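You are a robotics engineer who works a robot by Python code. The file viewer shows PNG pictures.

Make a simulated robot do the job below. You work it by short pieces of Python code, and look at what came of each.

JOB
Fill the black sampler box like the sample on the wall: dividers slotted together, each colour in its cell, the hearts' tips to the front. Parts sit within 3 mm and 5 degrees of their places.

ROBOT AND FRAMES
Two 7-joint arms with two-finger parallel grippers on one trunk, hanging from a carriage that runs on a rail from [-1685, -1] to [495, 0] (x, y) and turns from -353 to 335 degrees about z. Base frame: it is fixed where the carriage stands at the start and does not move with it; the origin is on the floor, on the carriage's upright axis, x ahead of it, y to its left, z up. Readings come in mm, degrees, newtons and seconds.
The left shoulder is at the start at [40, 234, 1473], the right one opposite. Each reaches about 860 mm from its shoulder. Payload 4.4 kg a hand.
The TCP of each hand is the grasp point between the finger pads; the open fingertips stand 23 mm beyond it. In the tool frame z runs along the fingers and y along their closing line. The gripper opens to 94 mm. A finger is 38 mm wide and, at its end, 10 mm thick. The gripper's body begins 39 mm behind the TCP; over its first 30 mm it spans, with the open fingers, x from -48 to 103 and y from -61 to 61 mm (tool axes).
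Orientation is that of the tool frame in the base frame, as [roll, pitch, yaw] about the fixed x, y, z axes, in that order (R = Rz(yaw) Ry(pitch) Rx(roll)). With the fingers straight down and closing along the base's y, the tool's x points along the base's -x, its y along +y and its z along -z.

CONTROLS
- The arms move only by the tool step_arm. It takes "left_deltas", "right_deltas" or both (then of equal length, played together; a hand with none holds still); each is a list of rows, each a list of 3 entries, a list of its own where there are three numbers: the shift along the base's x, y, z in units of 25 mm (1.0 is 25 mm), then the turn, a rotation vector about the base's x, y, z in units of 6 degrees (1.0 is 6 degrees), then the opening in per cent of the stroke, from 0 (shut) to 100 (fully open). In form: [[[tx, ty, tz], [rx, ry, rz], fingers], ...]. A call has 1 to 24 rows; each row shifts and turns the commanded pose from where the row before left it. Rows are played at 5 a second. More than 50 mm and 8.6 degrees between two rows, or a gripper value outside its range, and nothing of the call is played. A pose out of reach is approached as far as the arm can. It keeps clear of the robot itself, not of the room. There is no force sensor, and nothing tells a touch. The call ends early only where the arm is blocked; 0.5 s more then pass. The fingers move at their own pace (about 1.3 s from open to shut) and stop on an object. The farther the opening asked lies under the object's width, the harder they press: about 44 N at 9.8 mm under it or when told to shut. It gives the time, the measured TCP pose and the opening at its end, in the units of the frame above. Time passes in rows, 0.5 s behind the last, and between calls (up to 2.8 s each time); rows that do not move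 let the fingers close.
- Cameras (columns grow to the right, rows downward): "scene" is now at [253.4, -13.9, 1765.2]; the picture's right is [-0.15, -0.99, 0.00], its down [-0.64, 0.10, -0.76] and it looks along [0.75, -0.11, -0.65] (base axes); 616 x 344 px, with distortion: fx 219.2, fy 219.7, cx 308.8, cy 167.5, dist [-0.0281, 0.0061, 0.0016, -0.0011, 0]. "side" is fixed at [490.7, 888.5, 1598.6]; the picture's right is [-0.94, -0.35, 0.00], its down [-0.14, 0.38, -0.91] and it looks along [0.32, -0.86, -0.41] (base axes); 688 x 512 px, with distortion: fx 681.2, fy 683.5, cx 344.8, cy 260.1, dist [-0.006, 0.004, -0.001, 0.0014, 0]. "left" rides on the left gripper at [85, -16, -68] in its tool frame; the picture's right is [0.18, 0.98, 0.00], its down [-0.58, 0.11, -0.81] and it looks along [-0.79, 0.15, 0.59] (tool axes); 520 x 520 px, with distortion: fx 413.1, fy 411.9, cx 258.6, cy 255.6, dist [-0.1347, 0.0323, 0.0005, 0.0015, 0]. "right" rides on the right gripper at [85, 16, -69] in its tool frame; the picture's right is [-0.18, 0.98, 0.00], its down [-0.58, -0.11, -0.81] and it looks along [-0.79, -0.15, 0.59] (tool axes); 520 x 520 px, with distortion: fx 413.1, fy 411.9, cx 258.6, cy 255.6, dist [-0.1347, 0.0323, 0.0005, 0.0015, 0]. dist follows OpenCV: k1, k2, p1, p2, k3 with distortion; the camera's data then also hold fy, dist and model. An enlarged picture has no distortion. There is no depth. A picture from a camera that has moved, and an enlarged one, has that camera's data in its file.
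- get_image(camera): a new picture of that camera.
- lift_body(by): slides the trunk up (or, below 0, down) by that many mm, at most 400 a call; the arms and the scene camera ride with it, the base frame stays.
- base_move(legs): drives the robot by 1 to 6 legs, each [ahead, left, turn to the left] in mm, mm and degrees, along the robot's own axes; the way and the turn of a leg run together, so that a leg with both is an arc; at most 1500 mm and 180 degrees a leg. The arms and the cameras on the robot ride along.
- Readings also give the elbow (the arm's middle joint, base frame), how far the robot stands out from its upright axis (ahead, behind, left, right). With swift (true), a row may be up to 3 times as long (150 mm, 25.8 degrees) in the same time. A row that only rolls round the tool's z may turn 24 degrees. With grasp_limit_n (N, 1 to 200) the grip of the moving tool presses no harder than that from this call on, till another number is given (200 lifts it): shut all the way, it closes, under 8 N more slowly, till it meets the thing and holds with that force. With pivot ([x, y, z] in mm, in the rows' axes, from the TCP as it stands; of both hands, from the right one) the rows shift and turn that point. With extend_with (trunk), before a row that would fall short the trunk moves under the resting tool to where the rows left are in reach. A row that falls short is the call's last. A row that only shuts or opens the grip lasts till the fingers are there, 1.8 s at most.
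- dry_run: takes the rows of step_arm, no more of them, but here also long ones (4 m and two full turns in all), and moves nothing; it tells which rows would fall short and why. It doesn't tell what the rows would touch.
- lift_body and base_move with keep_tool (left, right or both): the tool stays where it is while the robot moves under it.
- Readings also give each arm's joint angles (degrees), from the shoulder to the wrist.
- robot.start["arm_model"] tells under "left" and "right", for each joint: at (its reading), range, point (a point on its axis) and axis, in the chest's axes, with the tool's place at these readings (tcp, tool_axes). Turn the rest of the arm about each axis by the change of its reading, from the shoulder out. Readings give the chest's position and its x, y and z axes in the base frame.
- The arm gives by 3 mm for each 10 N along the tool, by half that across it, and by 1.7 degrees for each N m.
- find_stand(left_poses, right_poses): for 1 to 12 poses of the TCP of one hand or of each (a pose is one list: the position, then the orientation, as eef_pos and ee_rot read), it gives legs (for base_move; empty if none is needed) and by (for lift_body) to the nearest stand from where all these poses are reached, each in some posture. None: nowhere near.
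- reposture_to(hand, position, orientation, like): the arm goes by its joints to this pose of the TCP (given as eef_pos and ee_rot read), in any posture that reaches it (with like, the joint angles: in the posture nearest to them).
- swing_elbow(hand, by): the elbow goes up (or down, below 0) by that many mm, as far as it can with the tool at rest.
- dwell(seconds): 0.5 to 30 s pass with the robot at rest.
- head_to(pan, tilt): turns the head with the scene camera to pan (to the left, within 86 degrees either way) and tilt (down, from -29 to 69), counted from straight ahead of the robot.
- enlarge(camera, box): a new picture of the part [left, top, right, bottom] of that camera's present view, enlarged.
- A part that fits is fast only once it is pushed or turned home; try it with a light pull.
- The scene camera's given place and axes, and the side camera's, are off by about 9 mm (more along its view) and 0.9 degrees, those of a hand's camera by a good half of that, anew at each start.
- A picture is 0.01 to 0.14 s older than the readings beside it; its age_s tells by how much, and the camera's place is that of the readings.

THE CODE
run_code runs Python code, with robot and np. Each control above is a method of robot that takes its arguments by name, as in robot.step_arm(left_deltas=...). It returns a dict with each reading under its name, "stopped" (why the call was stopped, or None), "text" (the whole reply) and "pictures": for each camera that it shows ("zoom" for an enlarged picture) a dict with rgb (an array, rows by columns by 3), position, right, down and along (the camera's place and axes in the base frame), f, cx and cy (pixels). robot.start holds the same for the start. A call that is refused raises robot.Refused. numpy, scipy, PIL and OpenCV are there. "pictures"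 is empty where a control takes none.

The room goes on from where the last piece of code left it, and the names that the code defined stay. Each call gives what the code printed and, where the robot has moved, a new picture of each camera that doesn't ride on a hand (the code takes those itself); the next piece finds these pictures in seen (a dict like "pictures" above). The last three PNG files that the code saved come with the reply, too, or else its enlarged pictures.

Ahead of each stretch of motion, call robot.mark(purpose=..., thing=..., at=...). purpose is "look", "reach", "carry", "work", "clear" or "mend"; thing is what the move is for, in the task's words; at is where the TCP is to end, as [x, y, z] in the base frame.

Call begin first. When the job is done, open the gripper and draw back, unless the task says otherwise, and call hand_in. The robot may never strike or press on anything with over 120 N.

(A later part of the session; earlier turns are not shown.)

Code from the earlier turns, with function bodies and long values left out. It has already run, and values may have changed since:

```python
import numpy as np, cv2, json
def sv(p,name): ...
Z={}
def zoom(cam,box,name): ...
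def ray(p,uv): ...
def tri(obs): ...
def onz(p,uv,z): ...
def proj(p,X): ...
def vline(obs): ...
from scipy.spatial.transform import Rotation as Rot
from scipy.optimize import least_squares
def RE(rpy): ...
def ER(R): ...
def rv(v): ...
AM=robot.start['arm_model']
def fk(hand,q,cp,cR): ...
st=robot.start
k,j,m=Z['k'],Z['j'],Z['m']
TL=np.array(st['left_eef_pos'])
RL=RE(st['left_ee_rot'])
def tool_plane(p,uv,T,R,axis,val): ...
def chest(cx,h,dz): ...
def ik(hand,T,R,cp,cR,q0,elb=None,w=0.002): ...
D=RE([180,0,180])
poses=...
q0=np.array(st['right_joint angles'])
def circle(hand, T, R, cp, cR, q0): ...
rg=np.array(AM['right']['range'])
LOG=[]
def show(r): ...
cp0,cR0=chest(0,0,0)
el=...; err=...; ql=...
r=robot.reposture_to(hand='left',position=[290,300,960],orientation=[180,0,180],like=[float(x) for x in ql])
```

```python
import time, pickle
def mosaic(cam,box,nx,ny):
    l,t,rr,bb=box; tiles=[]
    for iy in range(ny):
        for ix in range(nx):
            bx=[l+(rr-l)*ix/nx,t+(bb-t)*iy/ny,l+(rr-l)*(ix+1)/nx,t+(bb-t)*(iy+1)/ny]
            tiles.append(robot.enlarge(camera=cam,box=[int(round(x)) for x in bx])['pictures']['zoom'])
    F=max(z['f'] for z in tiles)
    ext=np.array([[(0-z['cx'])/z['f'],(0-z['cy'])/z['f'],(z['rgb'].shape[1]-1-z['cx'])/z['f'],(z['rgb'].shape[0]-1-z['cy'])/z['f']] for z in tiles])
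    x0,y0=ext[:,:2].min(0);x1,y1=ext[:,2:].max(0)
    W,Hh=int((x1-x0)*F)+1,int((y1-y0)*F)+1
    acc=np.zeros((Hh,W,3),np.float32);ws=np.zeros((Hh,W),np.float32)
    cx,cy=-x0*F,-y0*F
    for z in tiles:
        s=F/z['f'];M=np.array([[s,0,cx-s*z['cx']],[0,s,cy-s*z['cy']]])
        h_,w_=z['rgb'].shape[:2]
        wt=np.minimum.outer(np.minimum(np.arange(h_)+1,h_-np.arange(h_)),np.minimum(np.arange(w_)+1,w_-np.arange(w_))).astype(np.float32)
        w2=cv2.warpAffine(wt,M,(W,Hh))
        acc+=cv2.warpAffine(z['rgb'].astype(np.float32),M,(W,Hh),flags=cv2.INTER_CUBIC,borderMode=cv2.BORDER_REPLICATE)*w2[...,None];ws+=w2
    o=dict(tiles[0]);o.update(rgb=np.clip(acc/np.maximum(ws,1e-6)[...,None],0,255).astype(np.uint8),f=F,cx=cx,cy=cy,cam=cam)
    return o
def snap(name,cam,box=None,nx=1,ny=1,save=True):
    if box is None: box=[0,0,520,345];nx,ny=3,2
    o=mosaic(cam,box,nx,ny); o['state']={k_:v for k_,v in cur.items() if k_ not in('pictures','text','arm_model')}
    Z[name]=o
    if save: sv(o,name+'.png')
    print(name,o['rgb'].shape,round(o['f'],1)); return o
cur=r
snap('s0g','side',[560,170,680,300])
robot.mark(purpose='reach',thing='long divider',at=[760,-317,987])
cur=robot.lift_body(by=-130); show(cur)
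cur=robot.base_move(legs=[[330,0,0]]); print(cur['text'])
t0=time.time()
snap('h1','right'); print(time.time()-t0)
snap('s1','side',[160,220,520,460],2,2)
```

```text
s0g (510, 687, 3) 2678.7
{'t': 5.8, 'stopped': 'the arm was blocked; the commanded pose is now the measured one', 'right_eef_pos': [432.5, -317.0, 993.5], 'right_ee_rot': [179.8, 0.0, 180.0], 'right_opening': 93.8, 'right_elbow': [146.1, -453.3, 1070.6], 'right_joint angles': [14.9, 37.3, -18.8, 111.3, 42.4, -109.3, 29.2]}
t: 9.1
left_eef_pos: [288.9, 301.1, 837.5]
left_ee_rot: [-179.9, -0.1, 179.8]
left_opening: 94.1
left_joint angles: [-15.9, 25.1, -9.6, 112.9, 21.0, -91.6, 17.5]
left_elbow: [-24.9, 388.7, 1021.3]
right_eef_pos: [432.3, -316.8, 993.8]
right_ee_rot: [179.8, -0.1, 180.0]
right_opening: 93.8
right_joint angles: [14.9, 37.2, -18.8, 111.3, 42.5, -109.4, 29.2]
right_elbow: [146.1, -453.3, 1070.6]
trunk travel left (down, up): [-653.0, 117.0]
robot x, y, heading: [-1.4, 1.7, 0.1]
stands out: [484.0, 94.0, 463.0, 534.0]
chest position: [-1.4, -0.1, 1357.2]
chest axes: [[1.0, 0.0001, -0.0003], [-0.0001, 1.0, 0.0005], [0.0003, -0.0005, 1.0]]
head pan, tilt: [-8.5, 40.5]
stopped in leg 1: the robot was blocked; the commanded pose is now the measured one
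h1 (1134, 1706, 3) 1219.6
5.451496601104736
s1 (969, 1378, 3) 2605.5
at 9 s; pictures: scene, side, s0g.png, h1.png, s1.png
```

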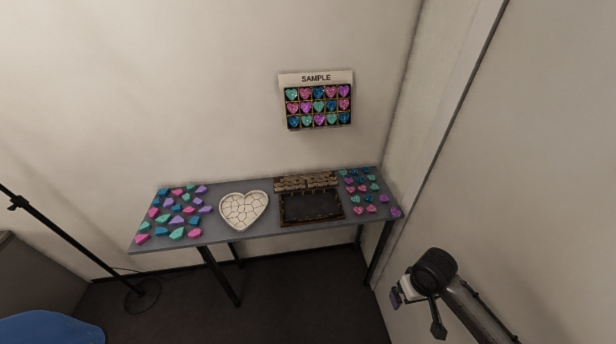

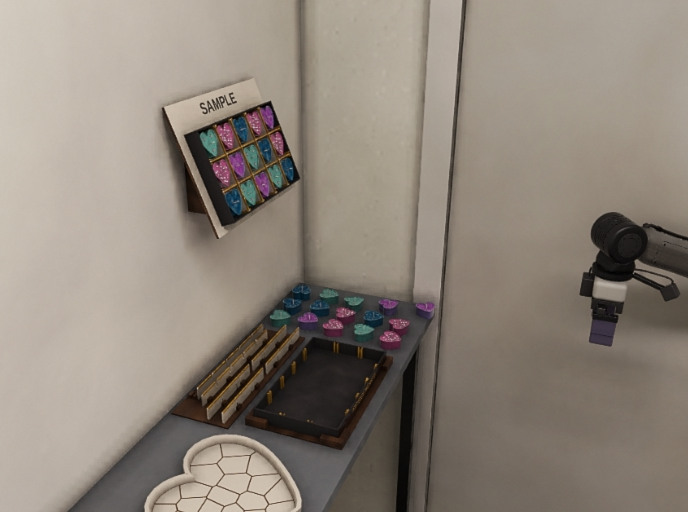

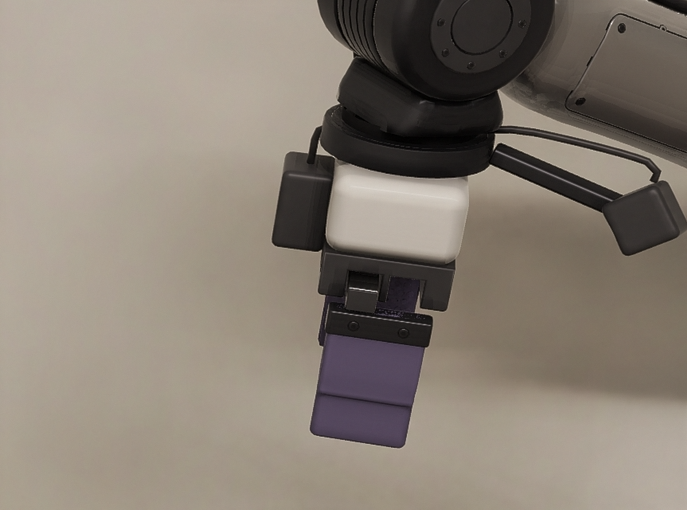

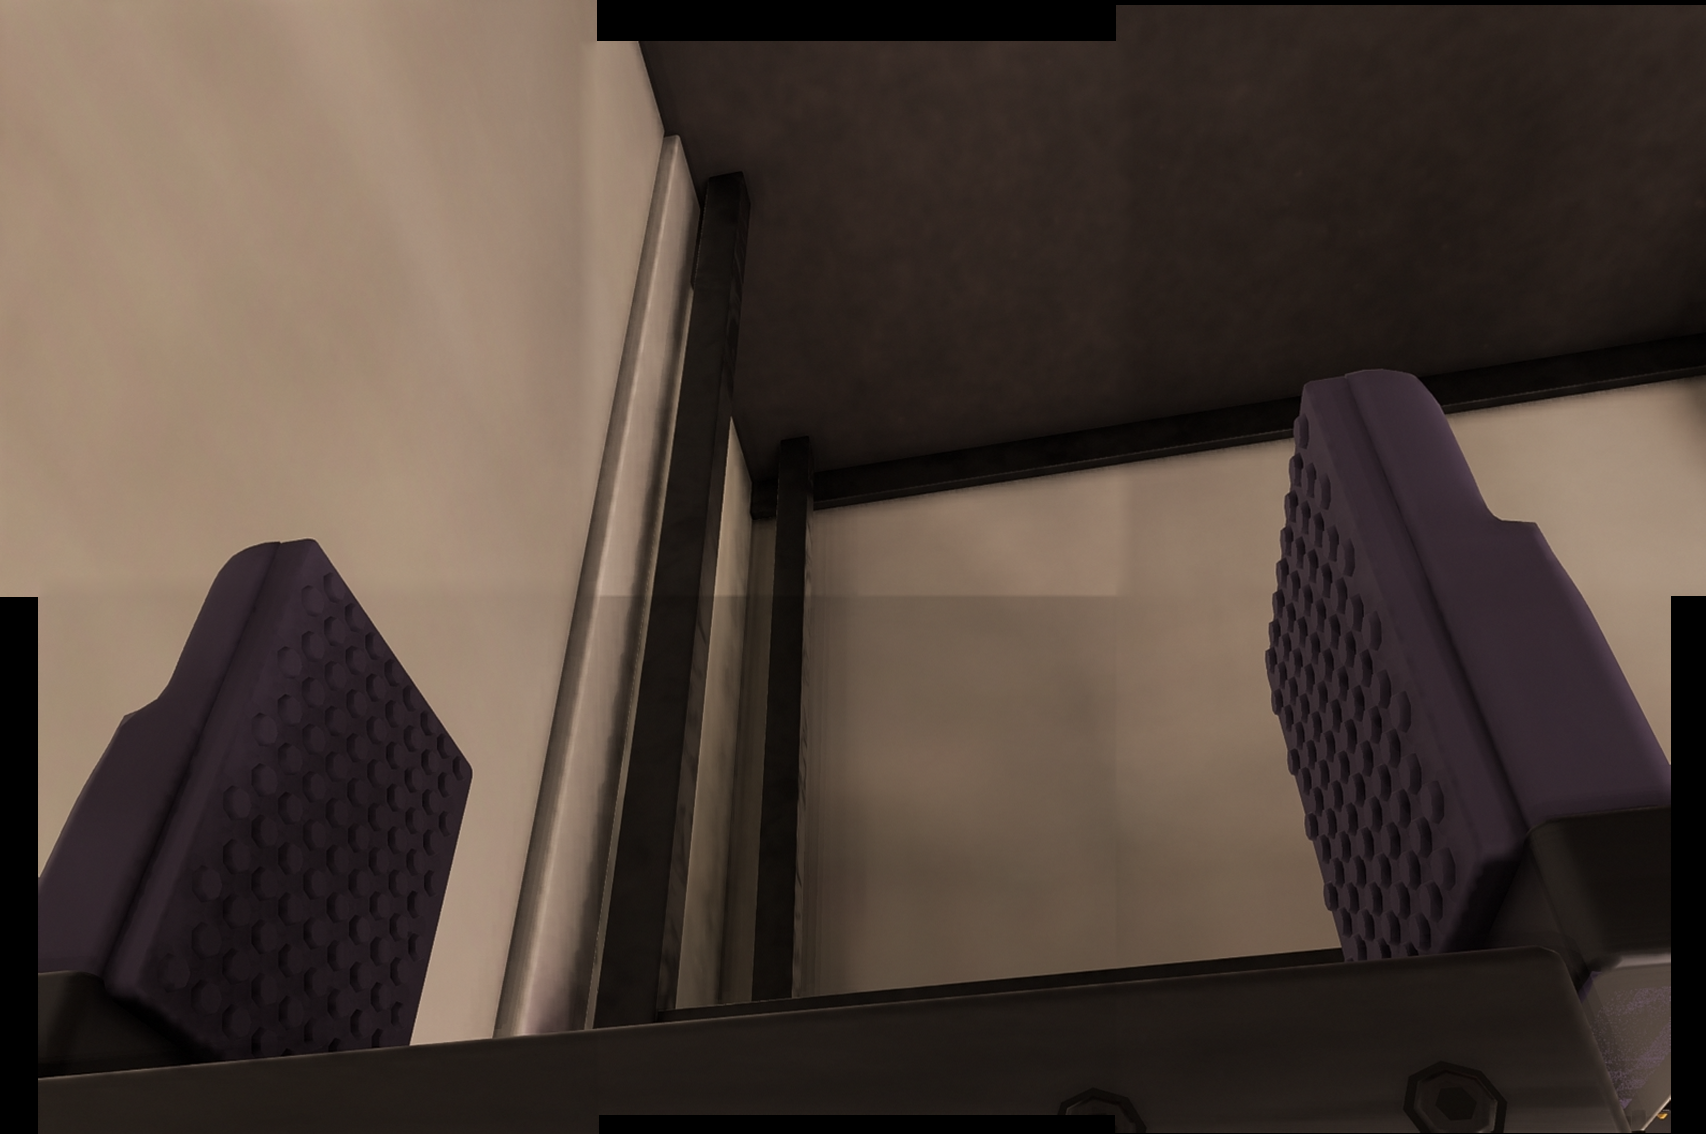

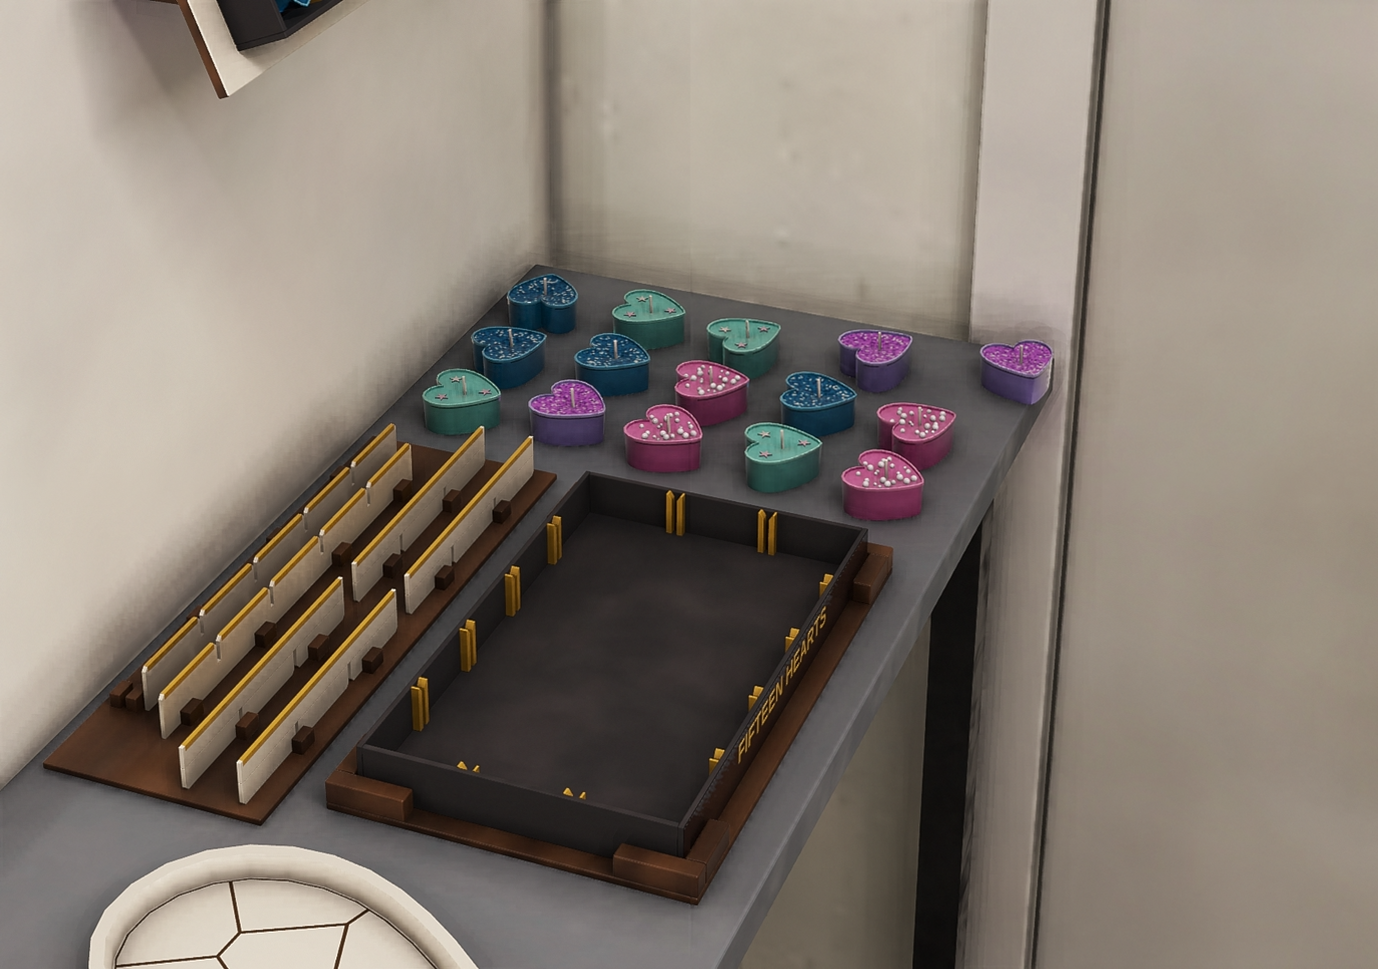

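```python
robot.mark(purpose='look',thing='what blocks the robot',at=[432,-317,994])
cur=robot.head_to(pan=-86,tilt=55); print(cur['text'])
p=robot.get_image(camera='scene')['pictures']['scene']
print(proj(p,np.array(cur['right_elbow'])))
snap('blk','scene',[200,60,560,330],2,2)
```

```text
t: 11.0
left_eef_pos: [289.3, 300.9, 837.3]
left_ee_rot: [-179.9, -0.1, 179.8]
left_opening: 94.1
left_joint angles: [-15.9, 25.1, -9.6, 112.8, 21.0, -91.5, 17.5]
left_elbow: [-24.9, 388.7, 1021.3]
right_eef_pos: [432.7, -317.3, 994.0]
right_ee_rot: [179.9, 0.0, 180.0]
right_opening: 93.8
right_joint angles: [14.9, 37.2, -18.8, 111.3, 42.4, -109.4, 29.2]
right_elbow: [146.1, -453.3, 1070.6]
trunk travel left (down, up): [-653.0, 117.0]
robot x, y, heading: [-1.4, 1.7, 0.1]
stands out: [485.0, 94.0, 462.0, 534.0]
chest position: [-1.1, -0.2, 1357.3]
chest axes: [[1.0, 0.0002, 0.0], [-0.0002, 1.0, 0.0004], [0.0, -0.0004, 1.0]]
head pan, tilt: [-86.0, 54.9]
[[323.9 172.4]]
blk (706, 1094, 3) 557.0
at 11 s; pictures: scene, side, blk.png
```

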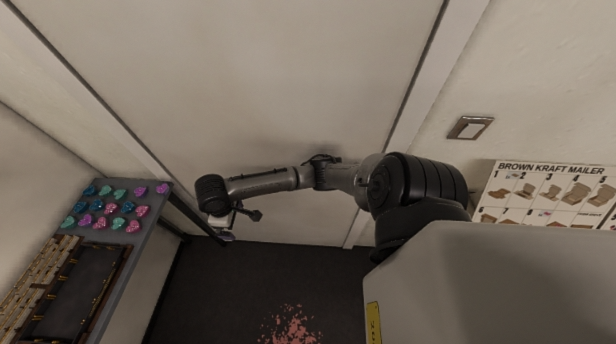

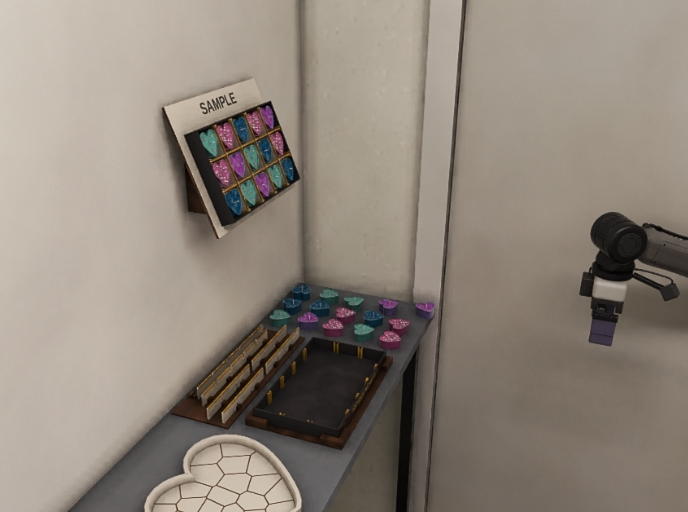

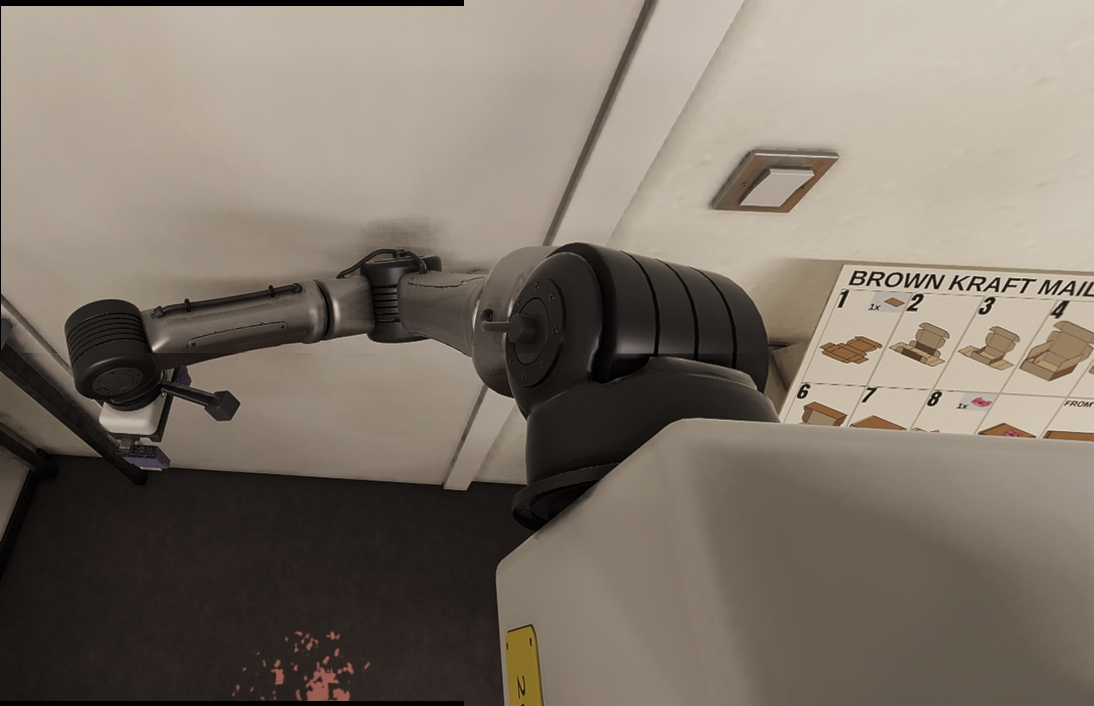

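```python
snap('blk2','scene',[290,140,370,200])
print(onz(Z['blk'],(445,488),0),onz(Z['blk'],(300,475),0),onz(Z['blk'],(150,466),0),onz(Z['blk'],(468,490),0))
```

```text
blk2 (346, 616, 3) 1263.4
[ -51.8 -527.6    0. ] [ 363.1 -534.7    0. ] [ 800.4 -529.5   -0. ] [-116.6 -526.7    0. ]
at 11 s; pictures: blk2.png
```

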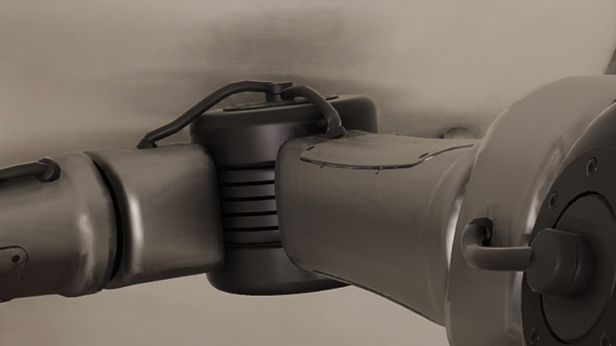

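```python
robot.mark(purpose='mend',thing='right elbow, away from the door',at=[500,-194,1034])
cur=robot.lift_body(by=40); show(cur)
if cur['stopped'] is None:
    cur=robot.base_move(legs=[[0,0,15]]); print(cur['text'])
    snap('blk3','scene',[200,60,560,330],2,2)
```

```text
{'t': 12.1, 'stopped': None, 'right_eef_pos': [432.0, -317.1, 1032.5], 'right_ee_rot': [179.9, -0.1, 180.0], 'right_opening': 93.8, 'right_elbow': [147.0, -452.0, 1110.6], 'right_joint angles': [14.9, 37.2, -18.8, 111.3, 42.4, -109.4, 29.2]}
t: 13.5
left_eef_pos: [201.2, 365.1, 876.1]
left_ee_rot: [-179.9, 0.0, -165.0]
left_opening: 94.1
left_joint angles: [-16.0, 25.1, -9.6, 112.8, 21.0, -91.4, 17.5]
left_elbow: [-122.2, 370.1, 1060.8]
right_eef_pos: [499.6, -193.9, 1033.3]
right_ee_rot: [180.0, -0.1, -164.9]
right_opening: 93.8
right_joint angles: [14.9, 37.2, -18.8, 111.3, 42.4, -109.4, 29.2]
right_elbow: [259.9, -399.3, 1110.9]
trunk travel left (down, up): [-694.0, 76.0]
robot x, y, heading: [1.8, -2.3, 15.3]
stands out: [485.0, 94.0, 462.0, 535.0]
chest position: [0.7, -1.1, 1396.4]
chest axes: [[0.9653, 0.261, 0.0], [-0.261, 0.9653, 0.0], [0.0, 0.0, 1.0]]
head pan, tilt: [-86.0, 54.9]
blk3 (706, 1094, 3) 557.0
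at 13 s; pictures: scene, side, blk3.png
```

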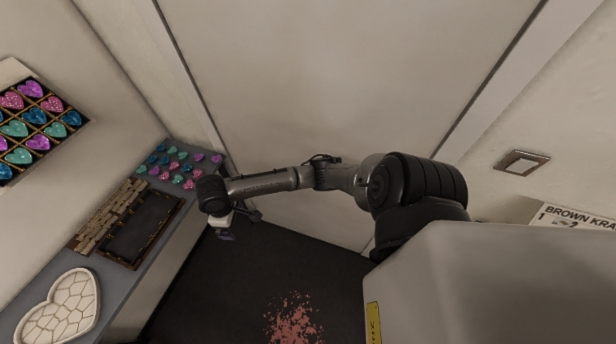

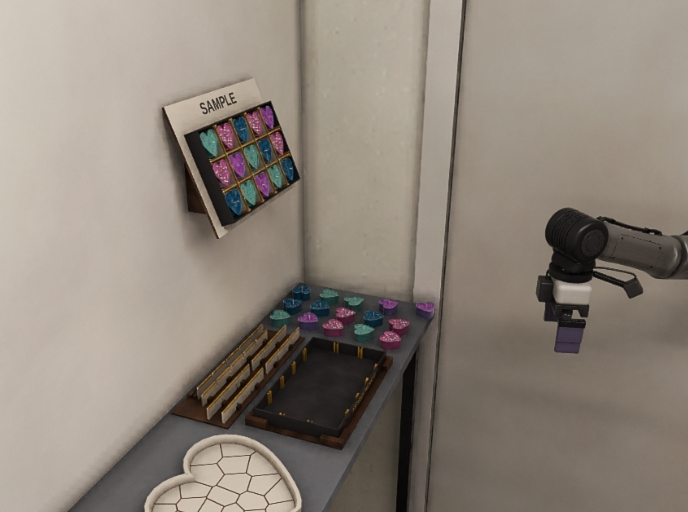

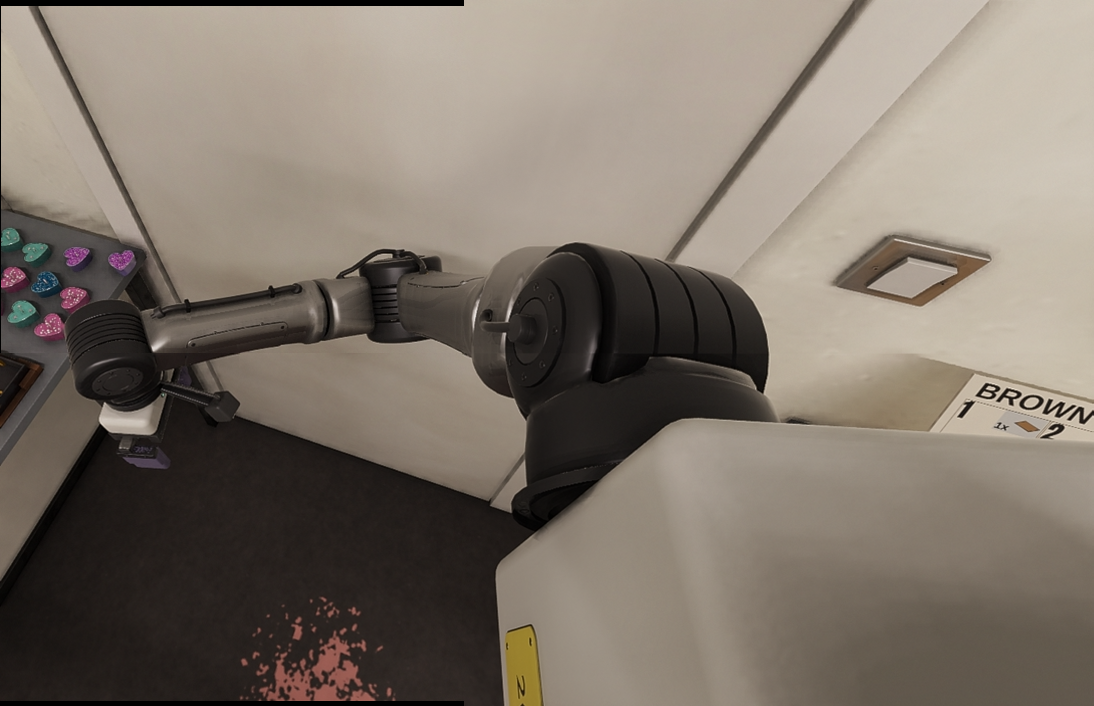

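```python
snap('s2g','side',[520,240,660,370],save=False)
robot.mark(purpose='reach',thing='long divider',at=[790,-194,1033])
cur=robot.head_to(pan=-35,tilt=64)
h_=np.radians(15.1)
cur=robot.base_move(legs=[[290*np.cos(h_),-290*np.sin(h_),0]]); print(cur['text'])
snap('h2','right')
snap('s3g','side',[360,210,520,340],save=False)
p=robot.get_image(camera='scene')['pictures']['scene']
print(proj(p,np.array([[1140,50,850],[1140,-530,850],[780,50,850],[780,-530,850.]])))
```

```text
s2g (510, 688, 3) 2675.4
t: 17.4
left_eef_pos: [498.4, 365.1, 877.7]
left_ee_rot: [-179.9, -0.1, -165.1]
left_opening: 94.1
left_joint angles: [-16.0, 25.1, -9.7, 112.8, 21.0, -91.4, 17.5]
left_elbow: [169.3, 370.6, 1059.7]
right_eef_pos: [795.5, -194.3, 1034.0]
right_ee_rot: [180.0, 0.0, -165.0]
right_opening: 93.8
right_joint angles: [14.9, 37.2, -18.8, 111.4, 42.4, -109.4, 29.2]
right_elbow: [555.6, -400.1, 1109.3]
trunk travel left (down, up): [-694.0, 76.0]
robot x, y, heading: [300.8, 1.7, 15.0]
stands out: [485.0, 94.0, 462.0, 535.0]
chest position: [297.4, -0.4, 1395.9]
chest axes: [[0.9656, 0.26, 0.0001], [-0.26, 0.9656, 0.0], [-0.0001, 0.0, 1.0]]
head pan, tilt: [-35.0, 63.9]
h2 (1134, 1706, 3) 1219.6
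s3g (510, 687, 3) 2678.7
[[254.4 130.7]
 [370.6  97.5]
 [277.  204.6]
 [409.9 158.6]]
at 17 s; pictures: scene, side, h2.png
```

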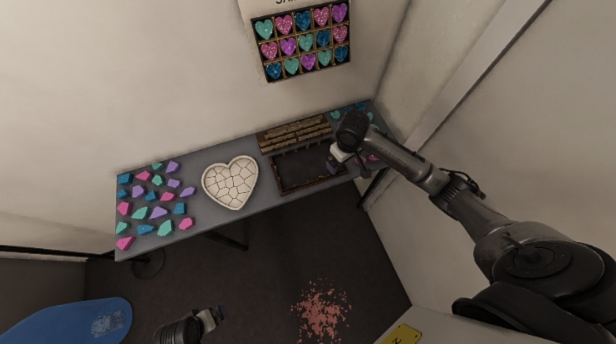

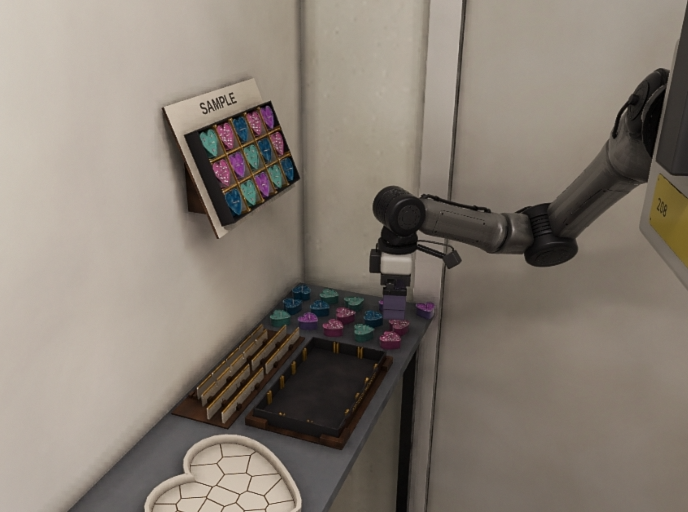

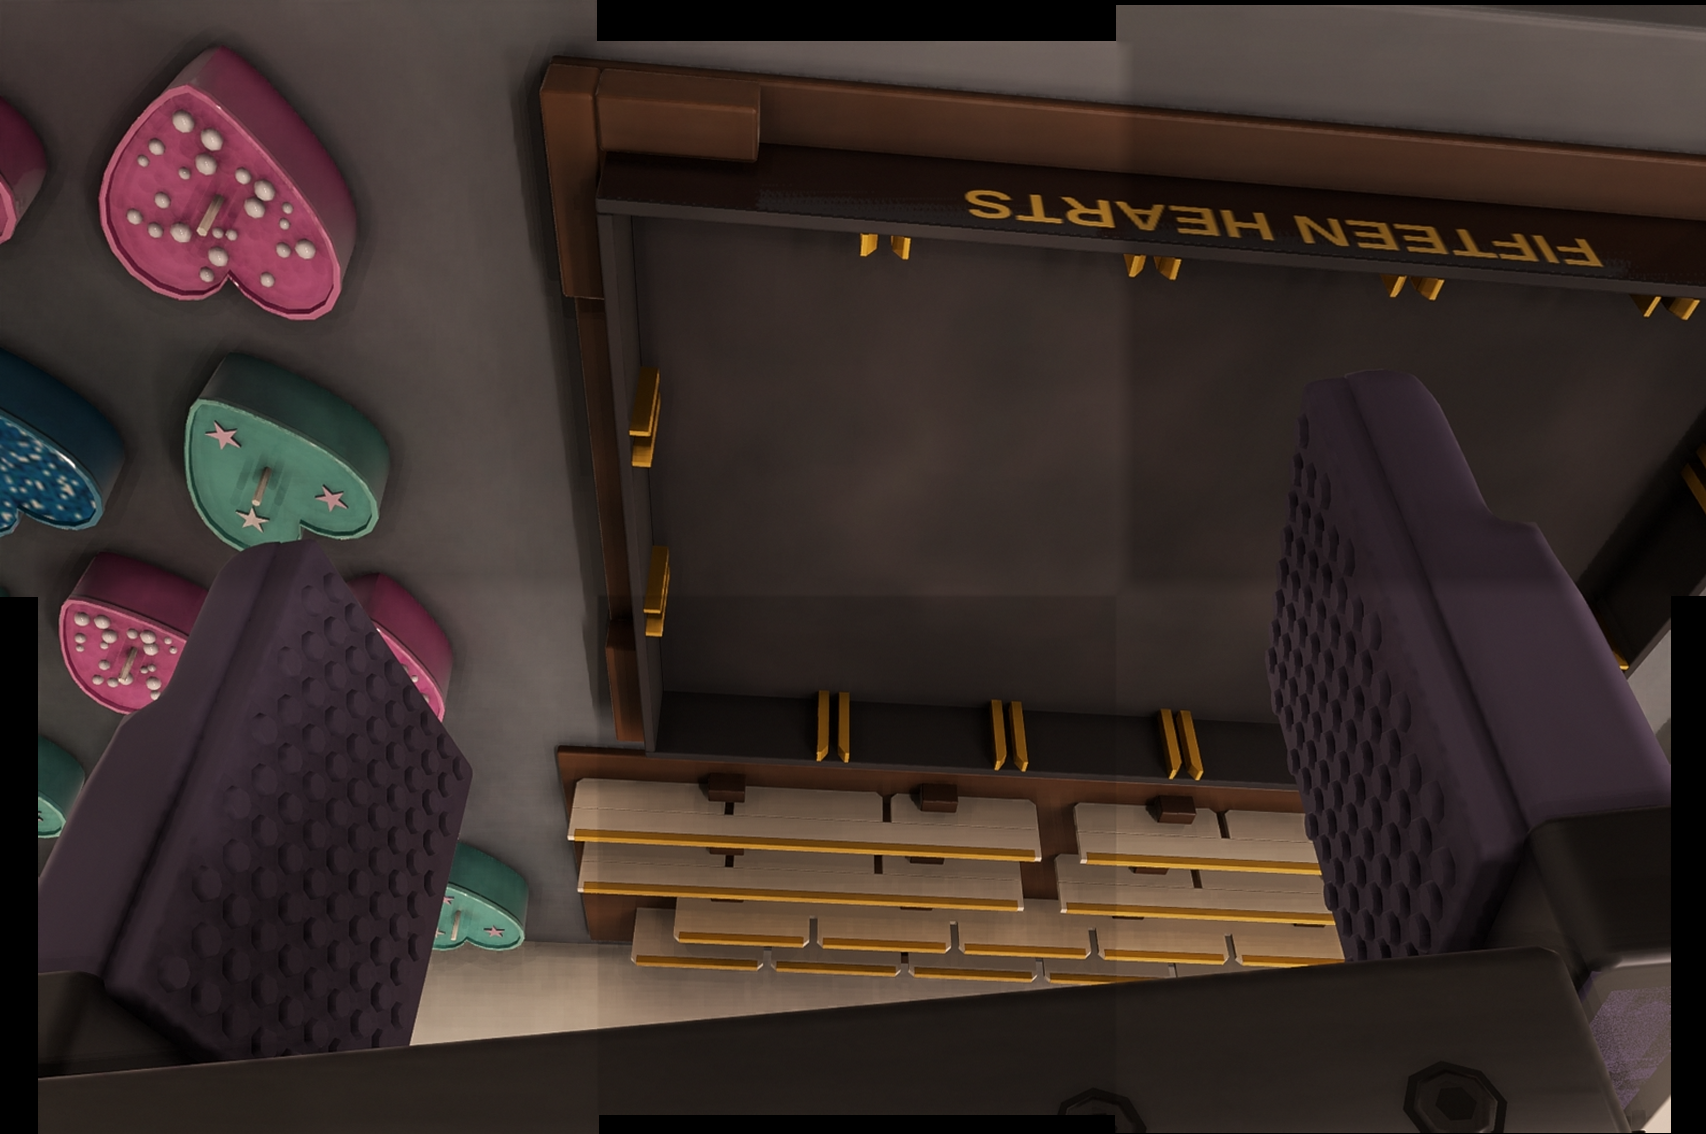

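```python
snap('c2','scene',[245,95,385,205],2,2,save=False)
robot.mark(purpose='reach',thing='long divider',at=[915,-194,985])
cur=robot.base_move(legs=[[120*np.cos(h_),-120*np.sin(h_),0]]); show(cur)
if cur['stopped'] is None:
    cur=robot.lift_body(by=-49); print(cur['text'])
snap('h3','right')
snap('s4','side',[160,220,520,460],2,2)
snap('c3','scene',[235,60,415,190],2,2)
```

```text
c2 (696, 1065, 3) 1381.7
{'t': 18.9, 'stopped': None, 'right_eef_pos': [915.6, -194.7, 1034.3], 'right_ee_rot': [180.0, 0.0, -165.0], 'right_opening': 93.8, 'right_elbow': [675.0, -397.3, 1109.9], 'right_joint angles': [14.9, 37.2, -18.8, 111.4, 42.4, -109.4, 29.2]}
t: 20.2
left_eef_pos: [619.5, 365.4, 828.2]
left_ee_rot: [-179.9, 0.0, -165.1]
left_opening: 94.1
left_joint angles: [-16.0, 25.1, -9.6, 112.8, 21.0, -91.4, 17.5]
left_elbow: [293.6, 370.8, 1012.3]
right_eef_pos: [916.6, -194.0, 985.3]
right_ee_rot: [180.0, 0.0, -165.0]
right_opening: 93.8
right_joint angles: [14.9, 37.2, -18.8, 111.3, 42.4, -109.3, 29.2]
right_elbow: [676.7, -395.2, 1061.3]
trunk travel left (down, up): [-645.0, 125.0]
robot x, y, heading: [417.3, 1.6, 15.1]
stands out: [485.0, 94.0, 462.0, 535.0]
chest position: [416.2, 0.1, 1347.6]
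chest axes: [[0.9656, 0.26, 0.0], [-0.26, 0.9656, 0.0], [0.0, 0.0, 1.0]]
head pan, tilt: [-35.0, 63.9]
h3 (1134, 1706, 3) 1219.6
s4 (969, 1378, 3) 2605.5
c3 (700, 1112, 3) 1166.7
at 20 s; pictures: scene, side, h3.png, s4.png, c3.png
```

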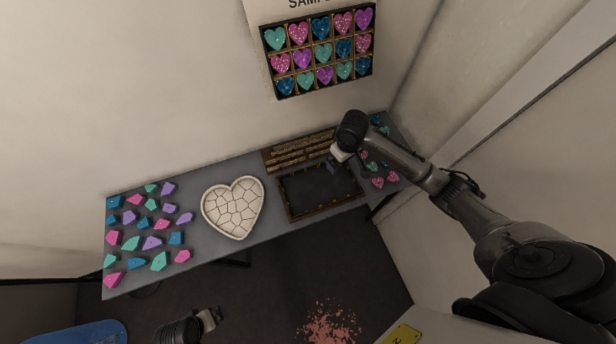

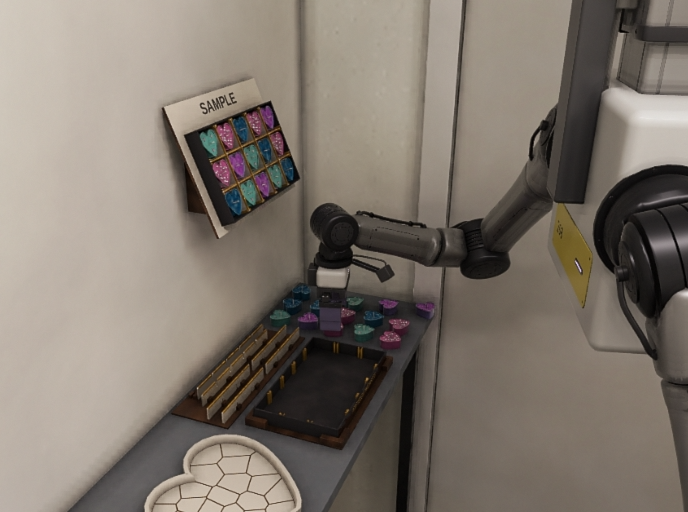

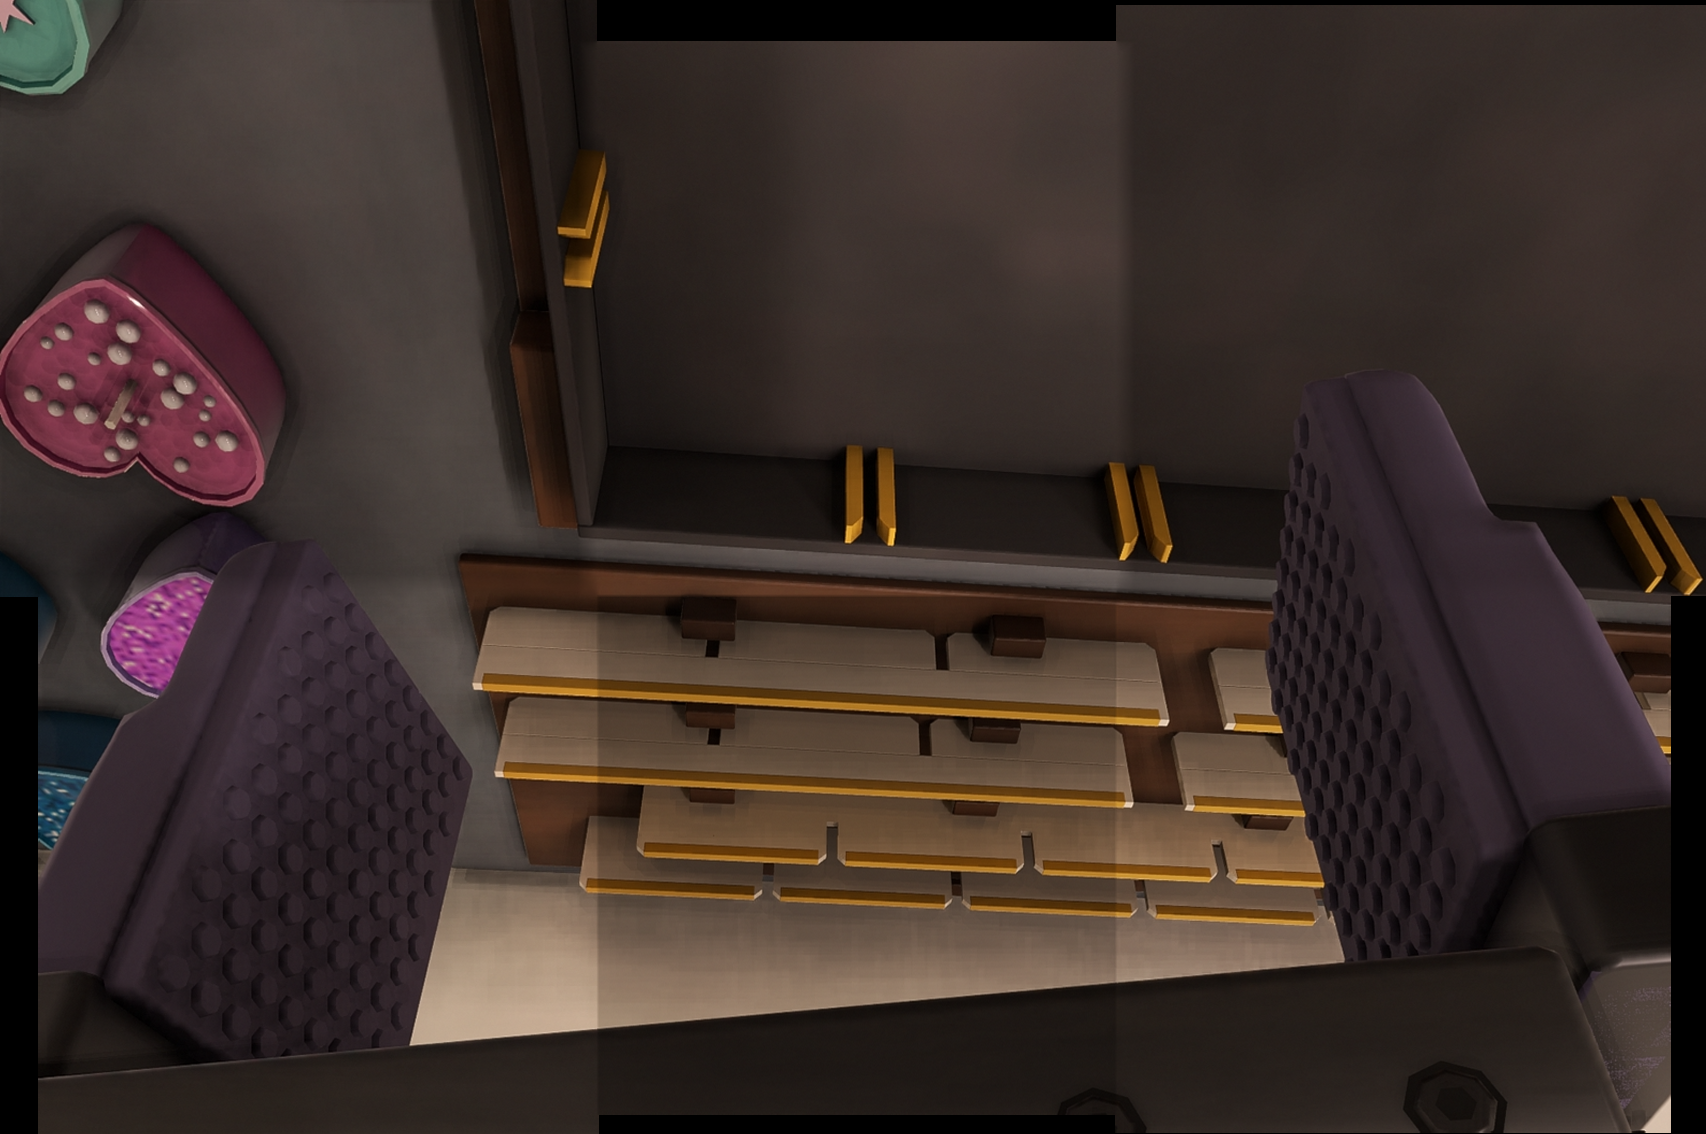

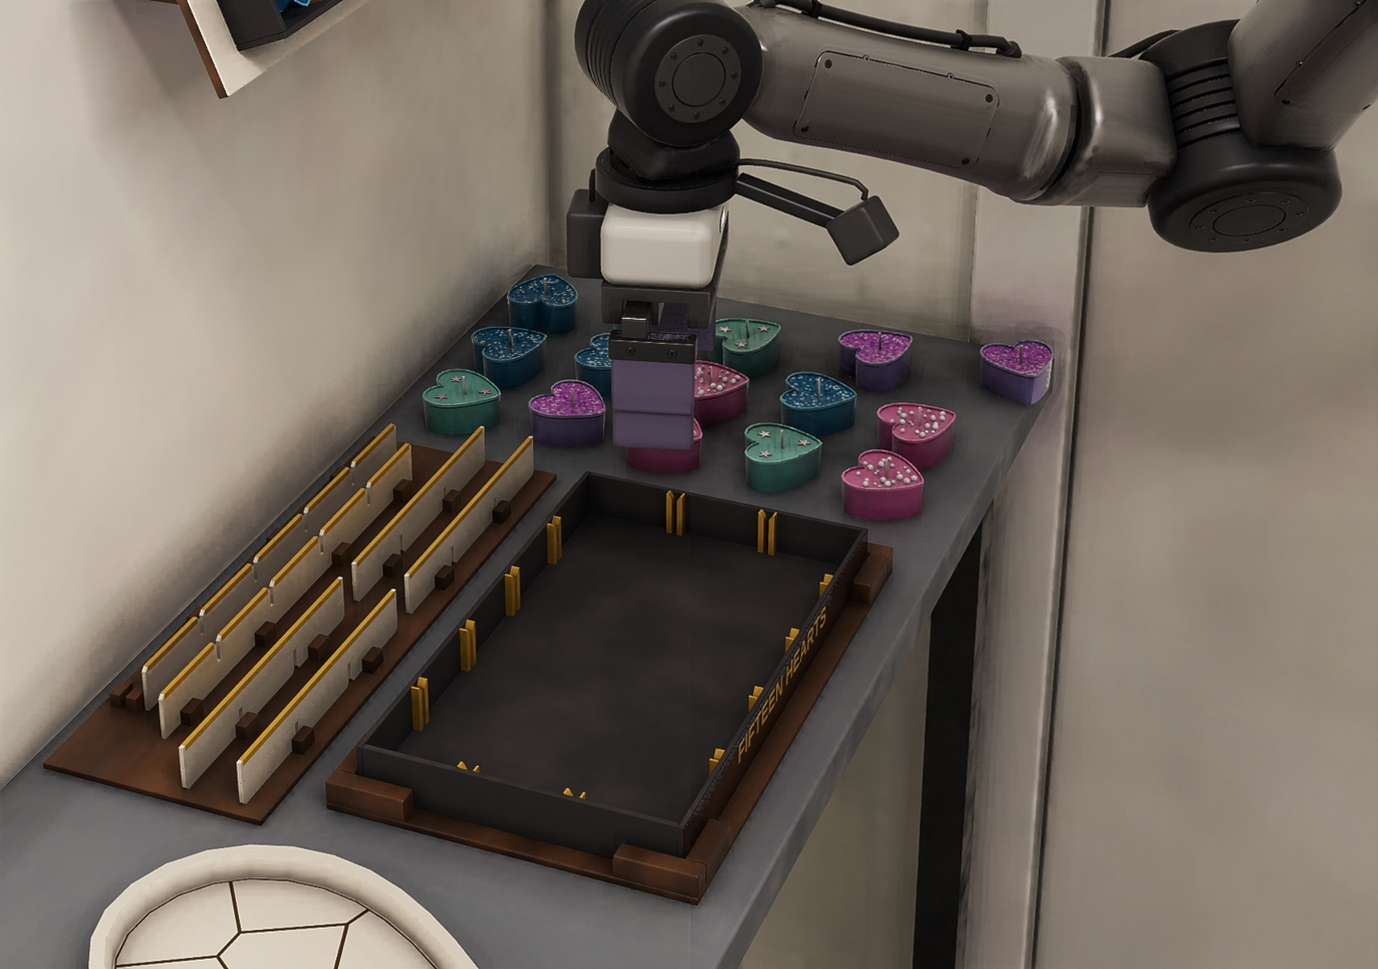

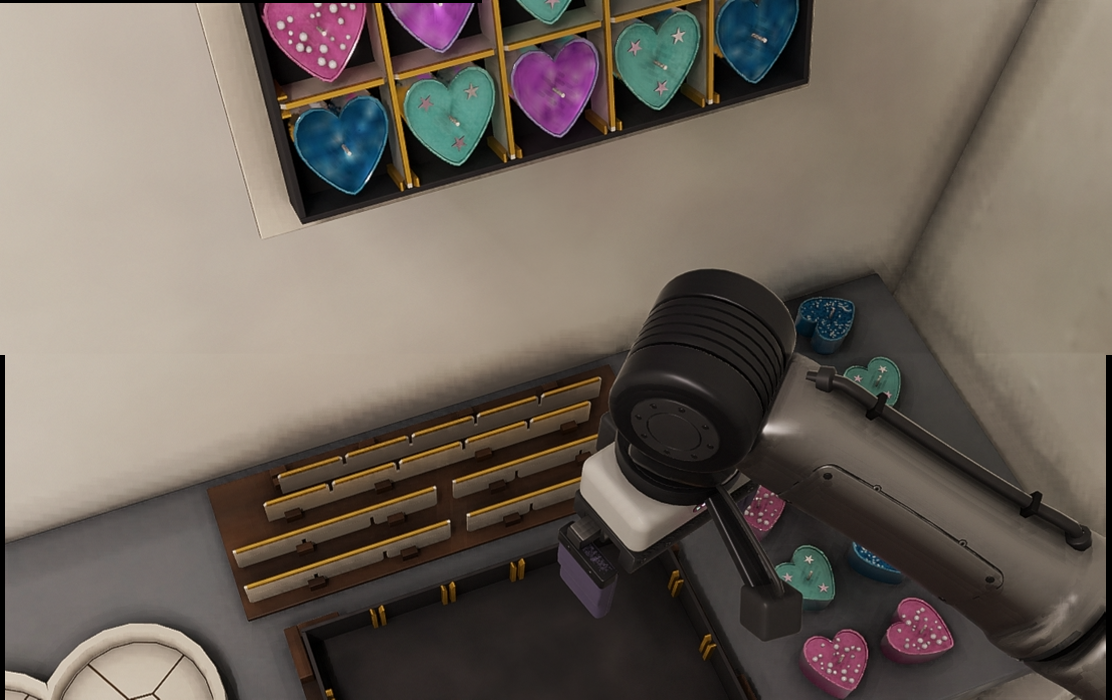

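```python
from scipy.spatial.transform import Slerp
def meas(s=None):
    s=s or cur; return np.array(s['right_eef_pos'],float),RE(s['right_ee_rot'])
CMD={'p':np.array([916.1,-194.3,985.2]),'R':RE([180,0,-165]),'g':100.0}
def OR(yaw,ty=0,tx=0): return rv([tx,0,0])@rv([0,ty,0])@rv([0,0,yaw])@D
def plan(wps,v=38,w=7.5,blend=18,vend=None,p0=None,R0=None):
    """wps: list of (pos,R[,opening mm]); rounded corners, eased start and end"""
    P=[CMD['p'] if p0 is None else p0]+[np.array(x[0],float) for x in wps]; Rs=[CMD['R'] if R0 is None else R0]+[x[1] for x in wps]
    G=[];g=CMD['g']
    for x in wps:
        if len(x)>2 and x[2] is not None: g=min(100,x[2]/0.94)
        G.append(g)
    vs=[x[3] if len(x)>3 else v for x in wps]
    L=np.array([max(np.linalg.norm(P[i+1]-P[i])/vs[i],np.degrees(Rot.from_matrix(Rs[i+1]@Rs[i].T).magnitude())/w,0.02) for i in range(len(wps))])
    S=np.r_[0,np.cumsum(L)]; dt=0.02; pad=0.6
    n=int(np.ceil(S[-1]+2*pad)); sc=S[-1]/(n-2*pad)
    tt=np.arange(-2,n+2+dt/2,dt); ss=np.clip((tt-pad)*sc,0,S[-1])
    pp=np.stack([np.interp(ss,S,np.array(P)[:,i]) for i in range(3)],1)
    from scipy.ndimage import uniform_filter1d as uf
    k_=int(2*pad/dt)|1
    pp=uf(pp,k_,axis=0,mode='nearest'); s2=np.clip(uf(ss,k_,mode='nearest'),0,S[-1])
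    sl=Slerp(S,Rot.from_matrix(np.array(Rs)))
    out=[]
    for i in range(1,n+1):
        j_=np.argmin(abs(tt-i)); seg=min(np.searchsorted(S,max(s2[np.argmin(abs(tt-i+0.5))],1e-9))-1,len(wps)-1)
        out.append((pp[j_],sl(s2[j_]).as_matrix(),G[max(seg,0)]))
    out[-1]=(P[-1],Rs[-1],G[-1])
    return out
def torows(path,p=None,R=None):
    p=CMD['p'] if p is None else p;R=CMD['R'] if R is None else R;rows=[]
    for p2,R2,g in path:
        rows.append([[float(x) for x in (p2-p)/25],[float(x) for x in np.degrees(Rot.from_matrix(R2@R.T).as_rotvec())/6],float(g)]);p,R=p2,R2
    return rows
def play(path,quiet=False,**kw):
    global cur
    for i in range(0,len(path),24):
        part=path[i:i+24]
        cur=robot.step_arm(right_deltas=torows(part),**kw)
        p,R=meas()
        CMD.update(p=part[-1][0].copy(),R=part[-1][1],g=part[-1][2])
        ep=p-CMD['p'];er=np.degrees(Rot.from_matrix(R@CMD['R'].T).as_rotvec())
        LOG.append((cur['t'],CMD['p'].copy(),ep,er))
        if not quiet or cur['stopped']: print(f"t{cur['t']} n{len(part)} cmd",CMD['p'],'err',ep,np.round(er,2).tolist(),'open',cur['right_opening'],'elb',cur['right_elbow'],'chest z',cur['chest position'][2])
        if cur['stopped']:
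            print(cur['text']); CMD.update(p=p,R=R); raise RuntimeError(cur['stopped'])
def go(*wps,quiet=False,lim=None,**kw):
    play(plan(list(wps),**kw),quiet=quiet,**({} if lim is None else {'grasp_limit_n':lim}))
def grip(mm,lim=None):
    play([(CMD['p'].copy(),CMD['R'],min(100,mm/0.94))],**({} if lim is None else {'grasp_limit_n':lim}))
pth=plan([([945,-165,950],OR(52),50)])
for x in torows(pth): print(np.round(x[0],2).tolist(),np.round(x[1],2).tolist(),x[2])
robot.mark(purpose='reach',thing='long divider',at=[1088,-118,880])
go(([945,-165,950],OR(52),50)); show(cur)
snap('h4','right'); snap('s5g','side',[240,230,400,360],save=False)
```

```text
[0.08, 0.08, -0.1] [0.0, 0.0, 0.44] 53.19148936170213
[0.2, 0.2, -0.24] [-0.0, -0.0, 1.04] 53.19148936170213
[0.2, 0.2, -0.24] [-0.0, -0.0, 1.06] 53.19148936170213
[0.2, 0.2, -0.24] [0.0, 0.0, 1.06] 53.19148936170213
[0.2, 0.2, -0.24] [-0.0, 0.0, 1.06] 53.19148936170213
[0.2, 0.2, -0.24] [0.0, -0.0, 1.04] 53.19148936170213
[0.08, 0.08, -0.1] [-0.0, 0.0, 0.44] 53.19148936170213
t22.6 n7 cmd [ 945. -165.  950.] err [-0.1 -0.3 -0.5] [-0.08, 0.06, 0.0] open 50.1 elb [723.2, -398.2, 1094.1] chest z 1347.3
{'t': 22.6, 'stopped': None, 'right_eef_pos': [944.9, -165.3, 949.5], 'right_ee_rot': [-180.0, -0.1, -128.0], 'right_opening': 50.1, 'right_elbow': [723.2, -398.2, 1094.1], 'right_joint angles': [25.5, 41.5, -37.1, 101.8, 47.9, -97.1, -1.3]}
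h4 (1134, 1706, 3) 1219.6
s5g (510, 688, 3) 2677.1
at 23 s; pictures: scene, side, h4.png
```

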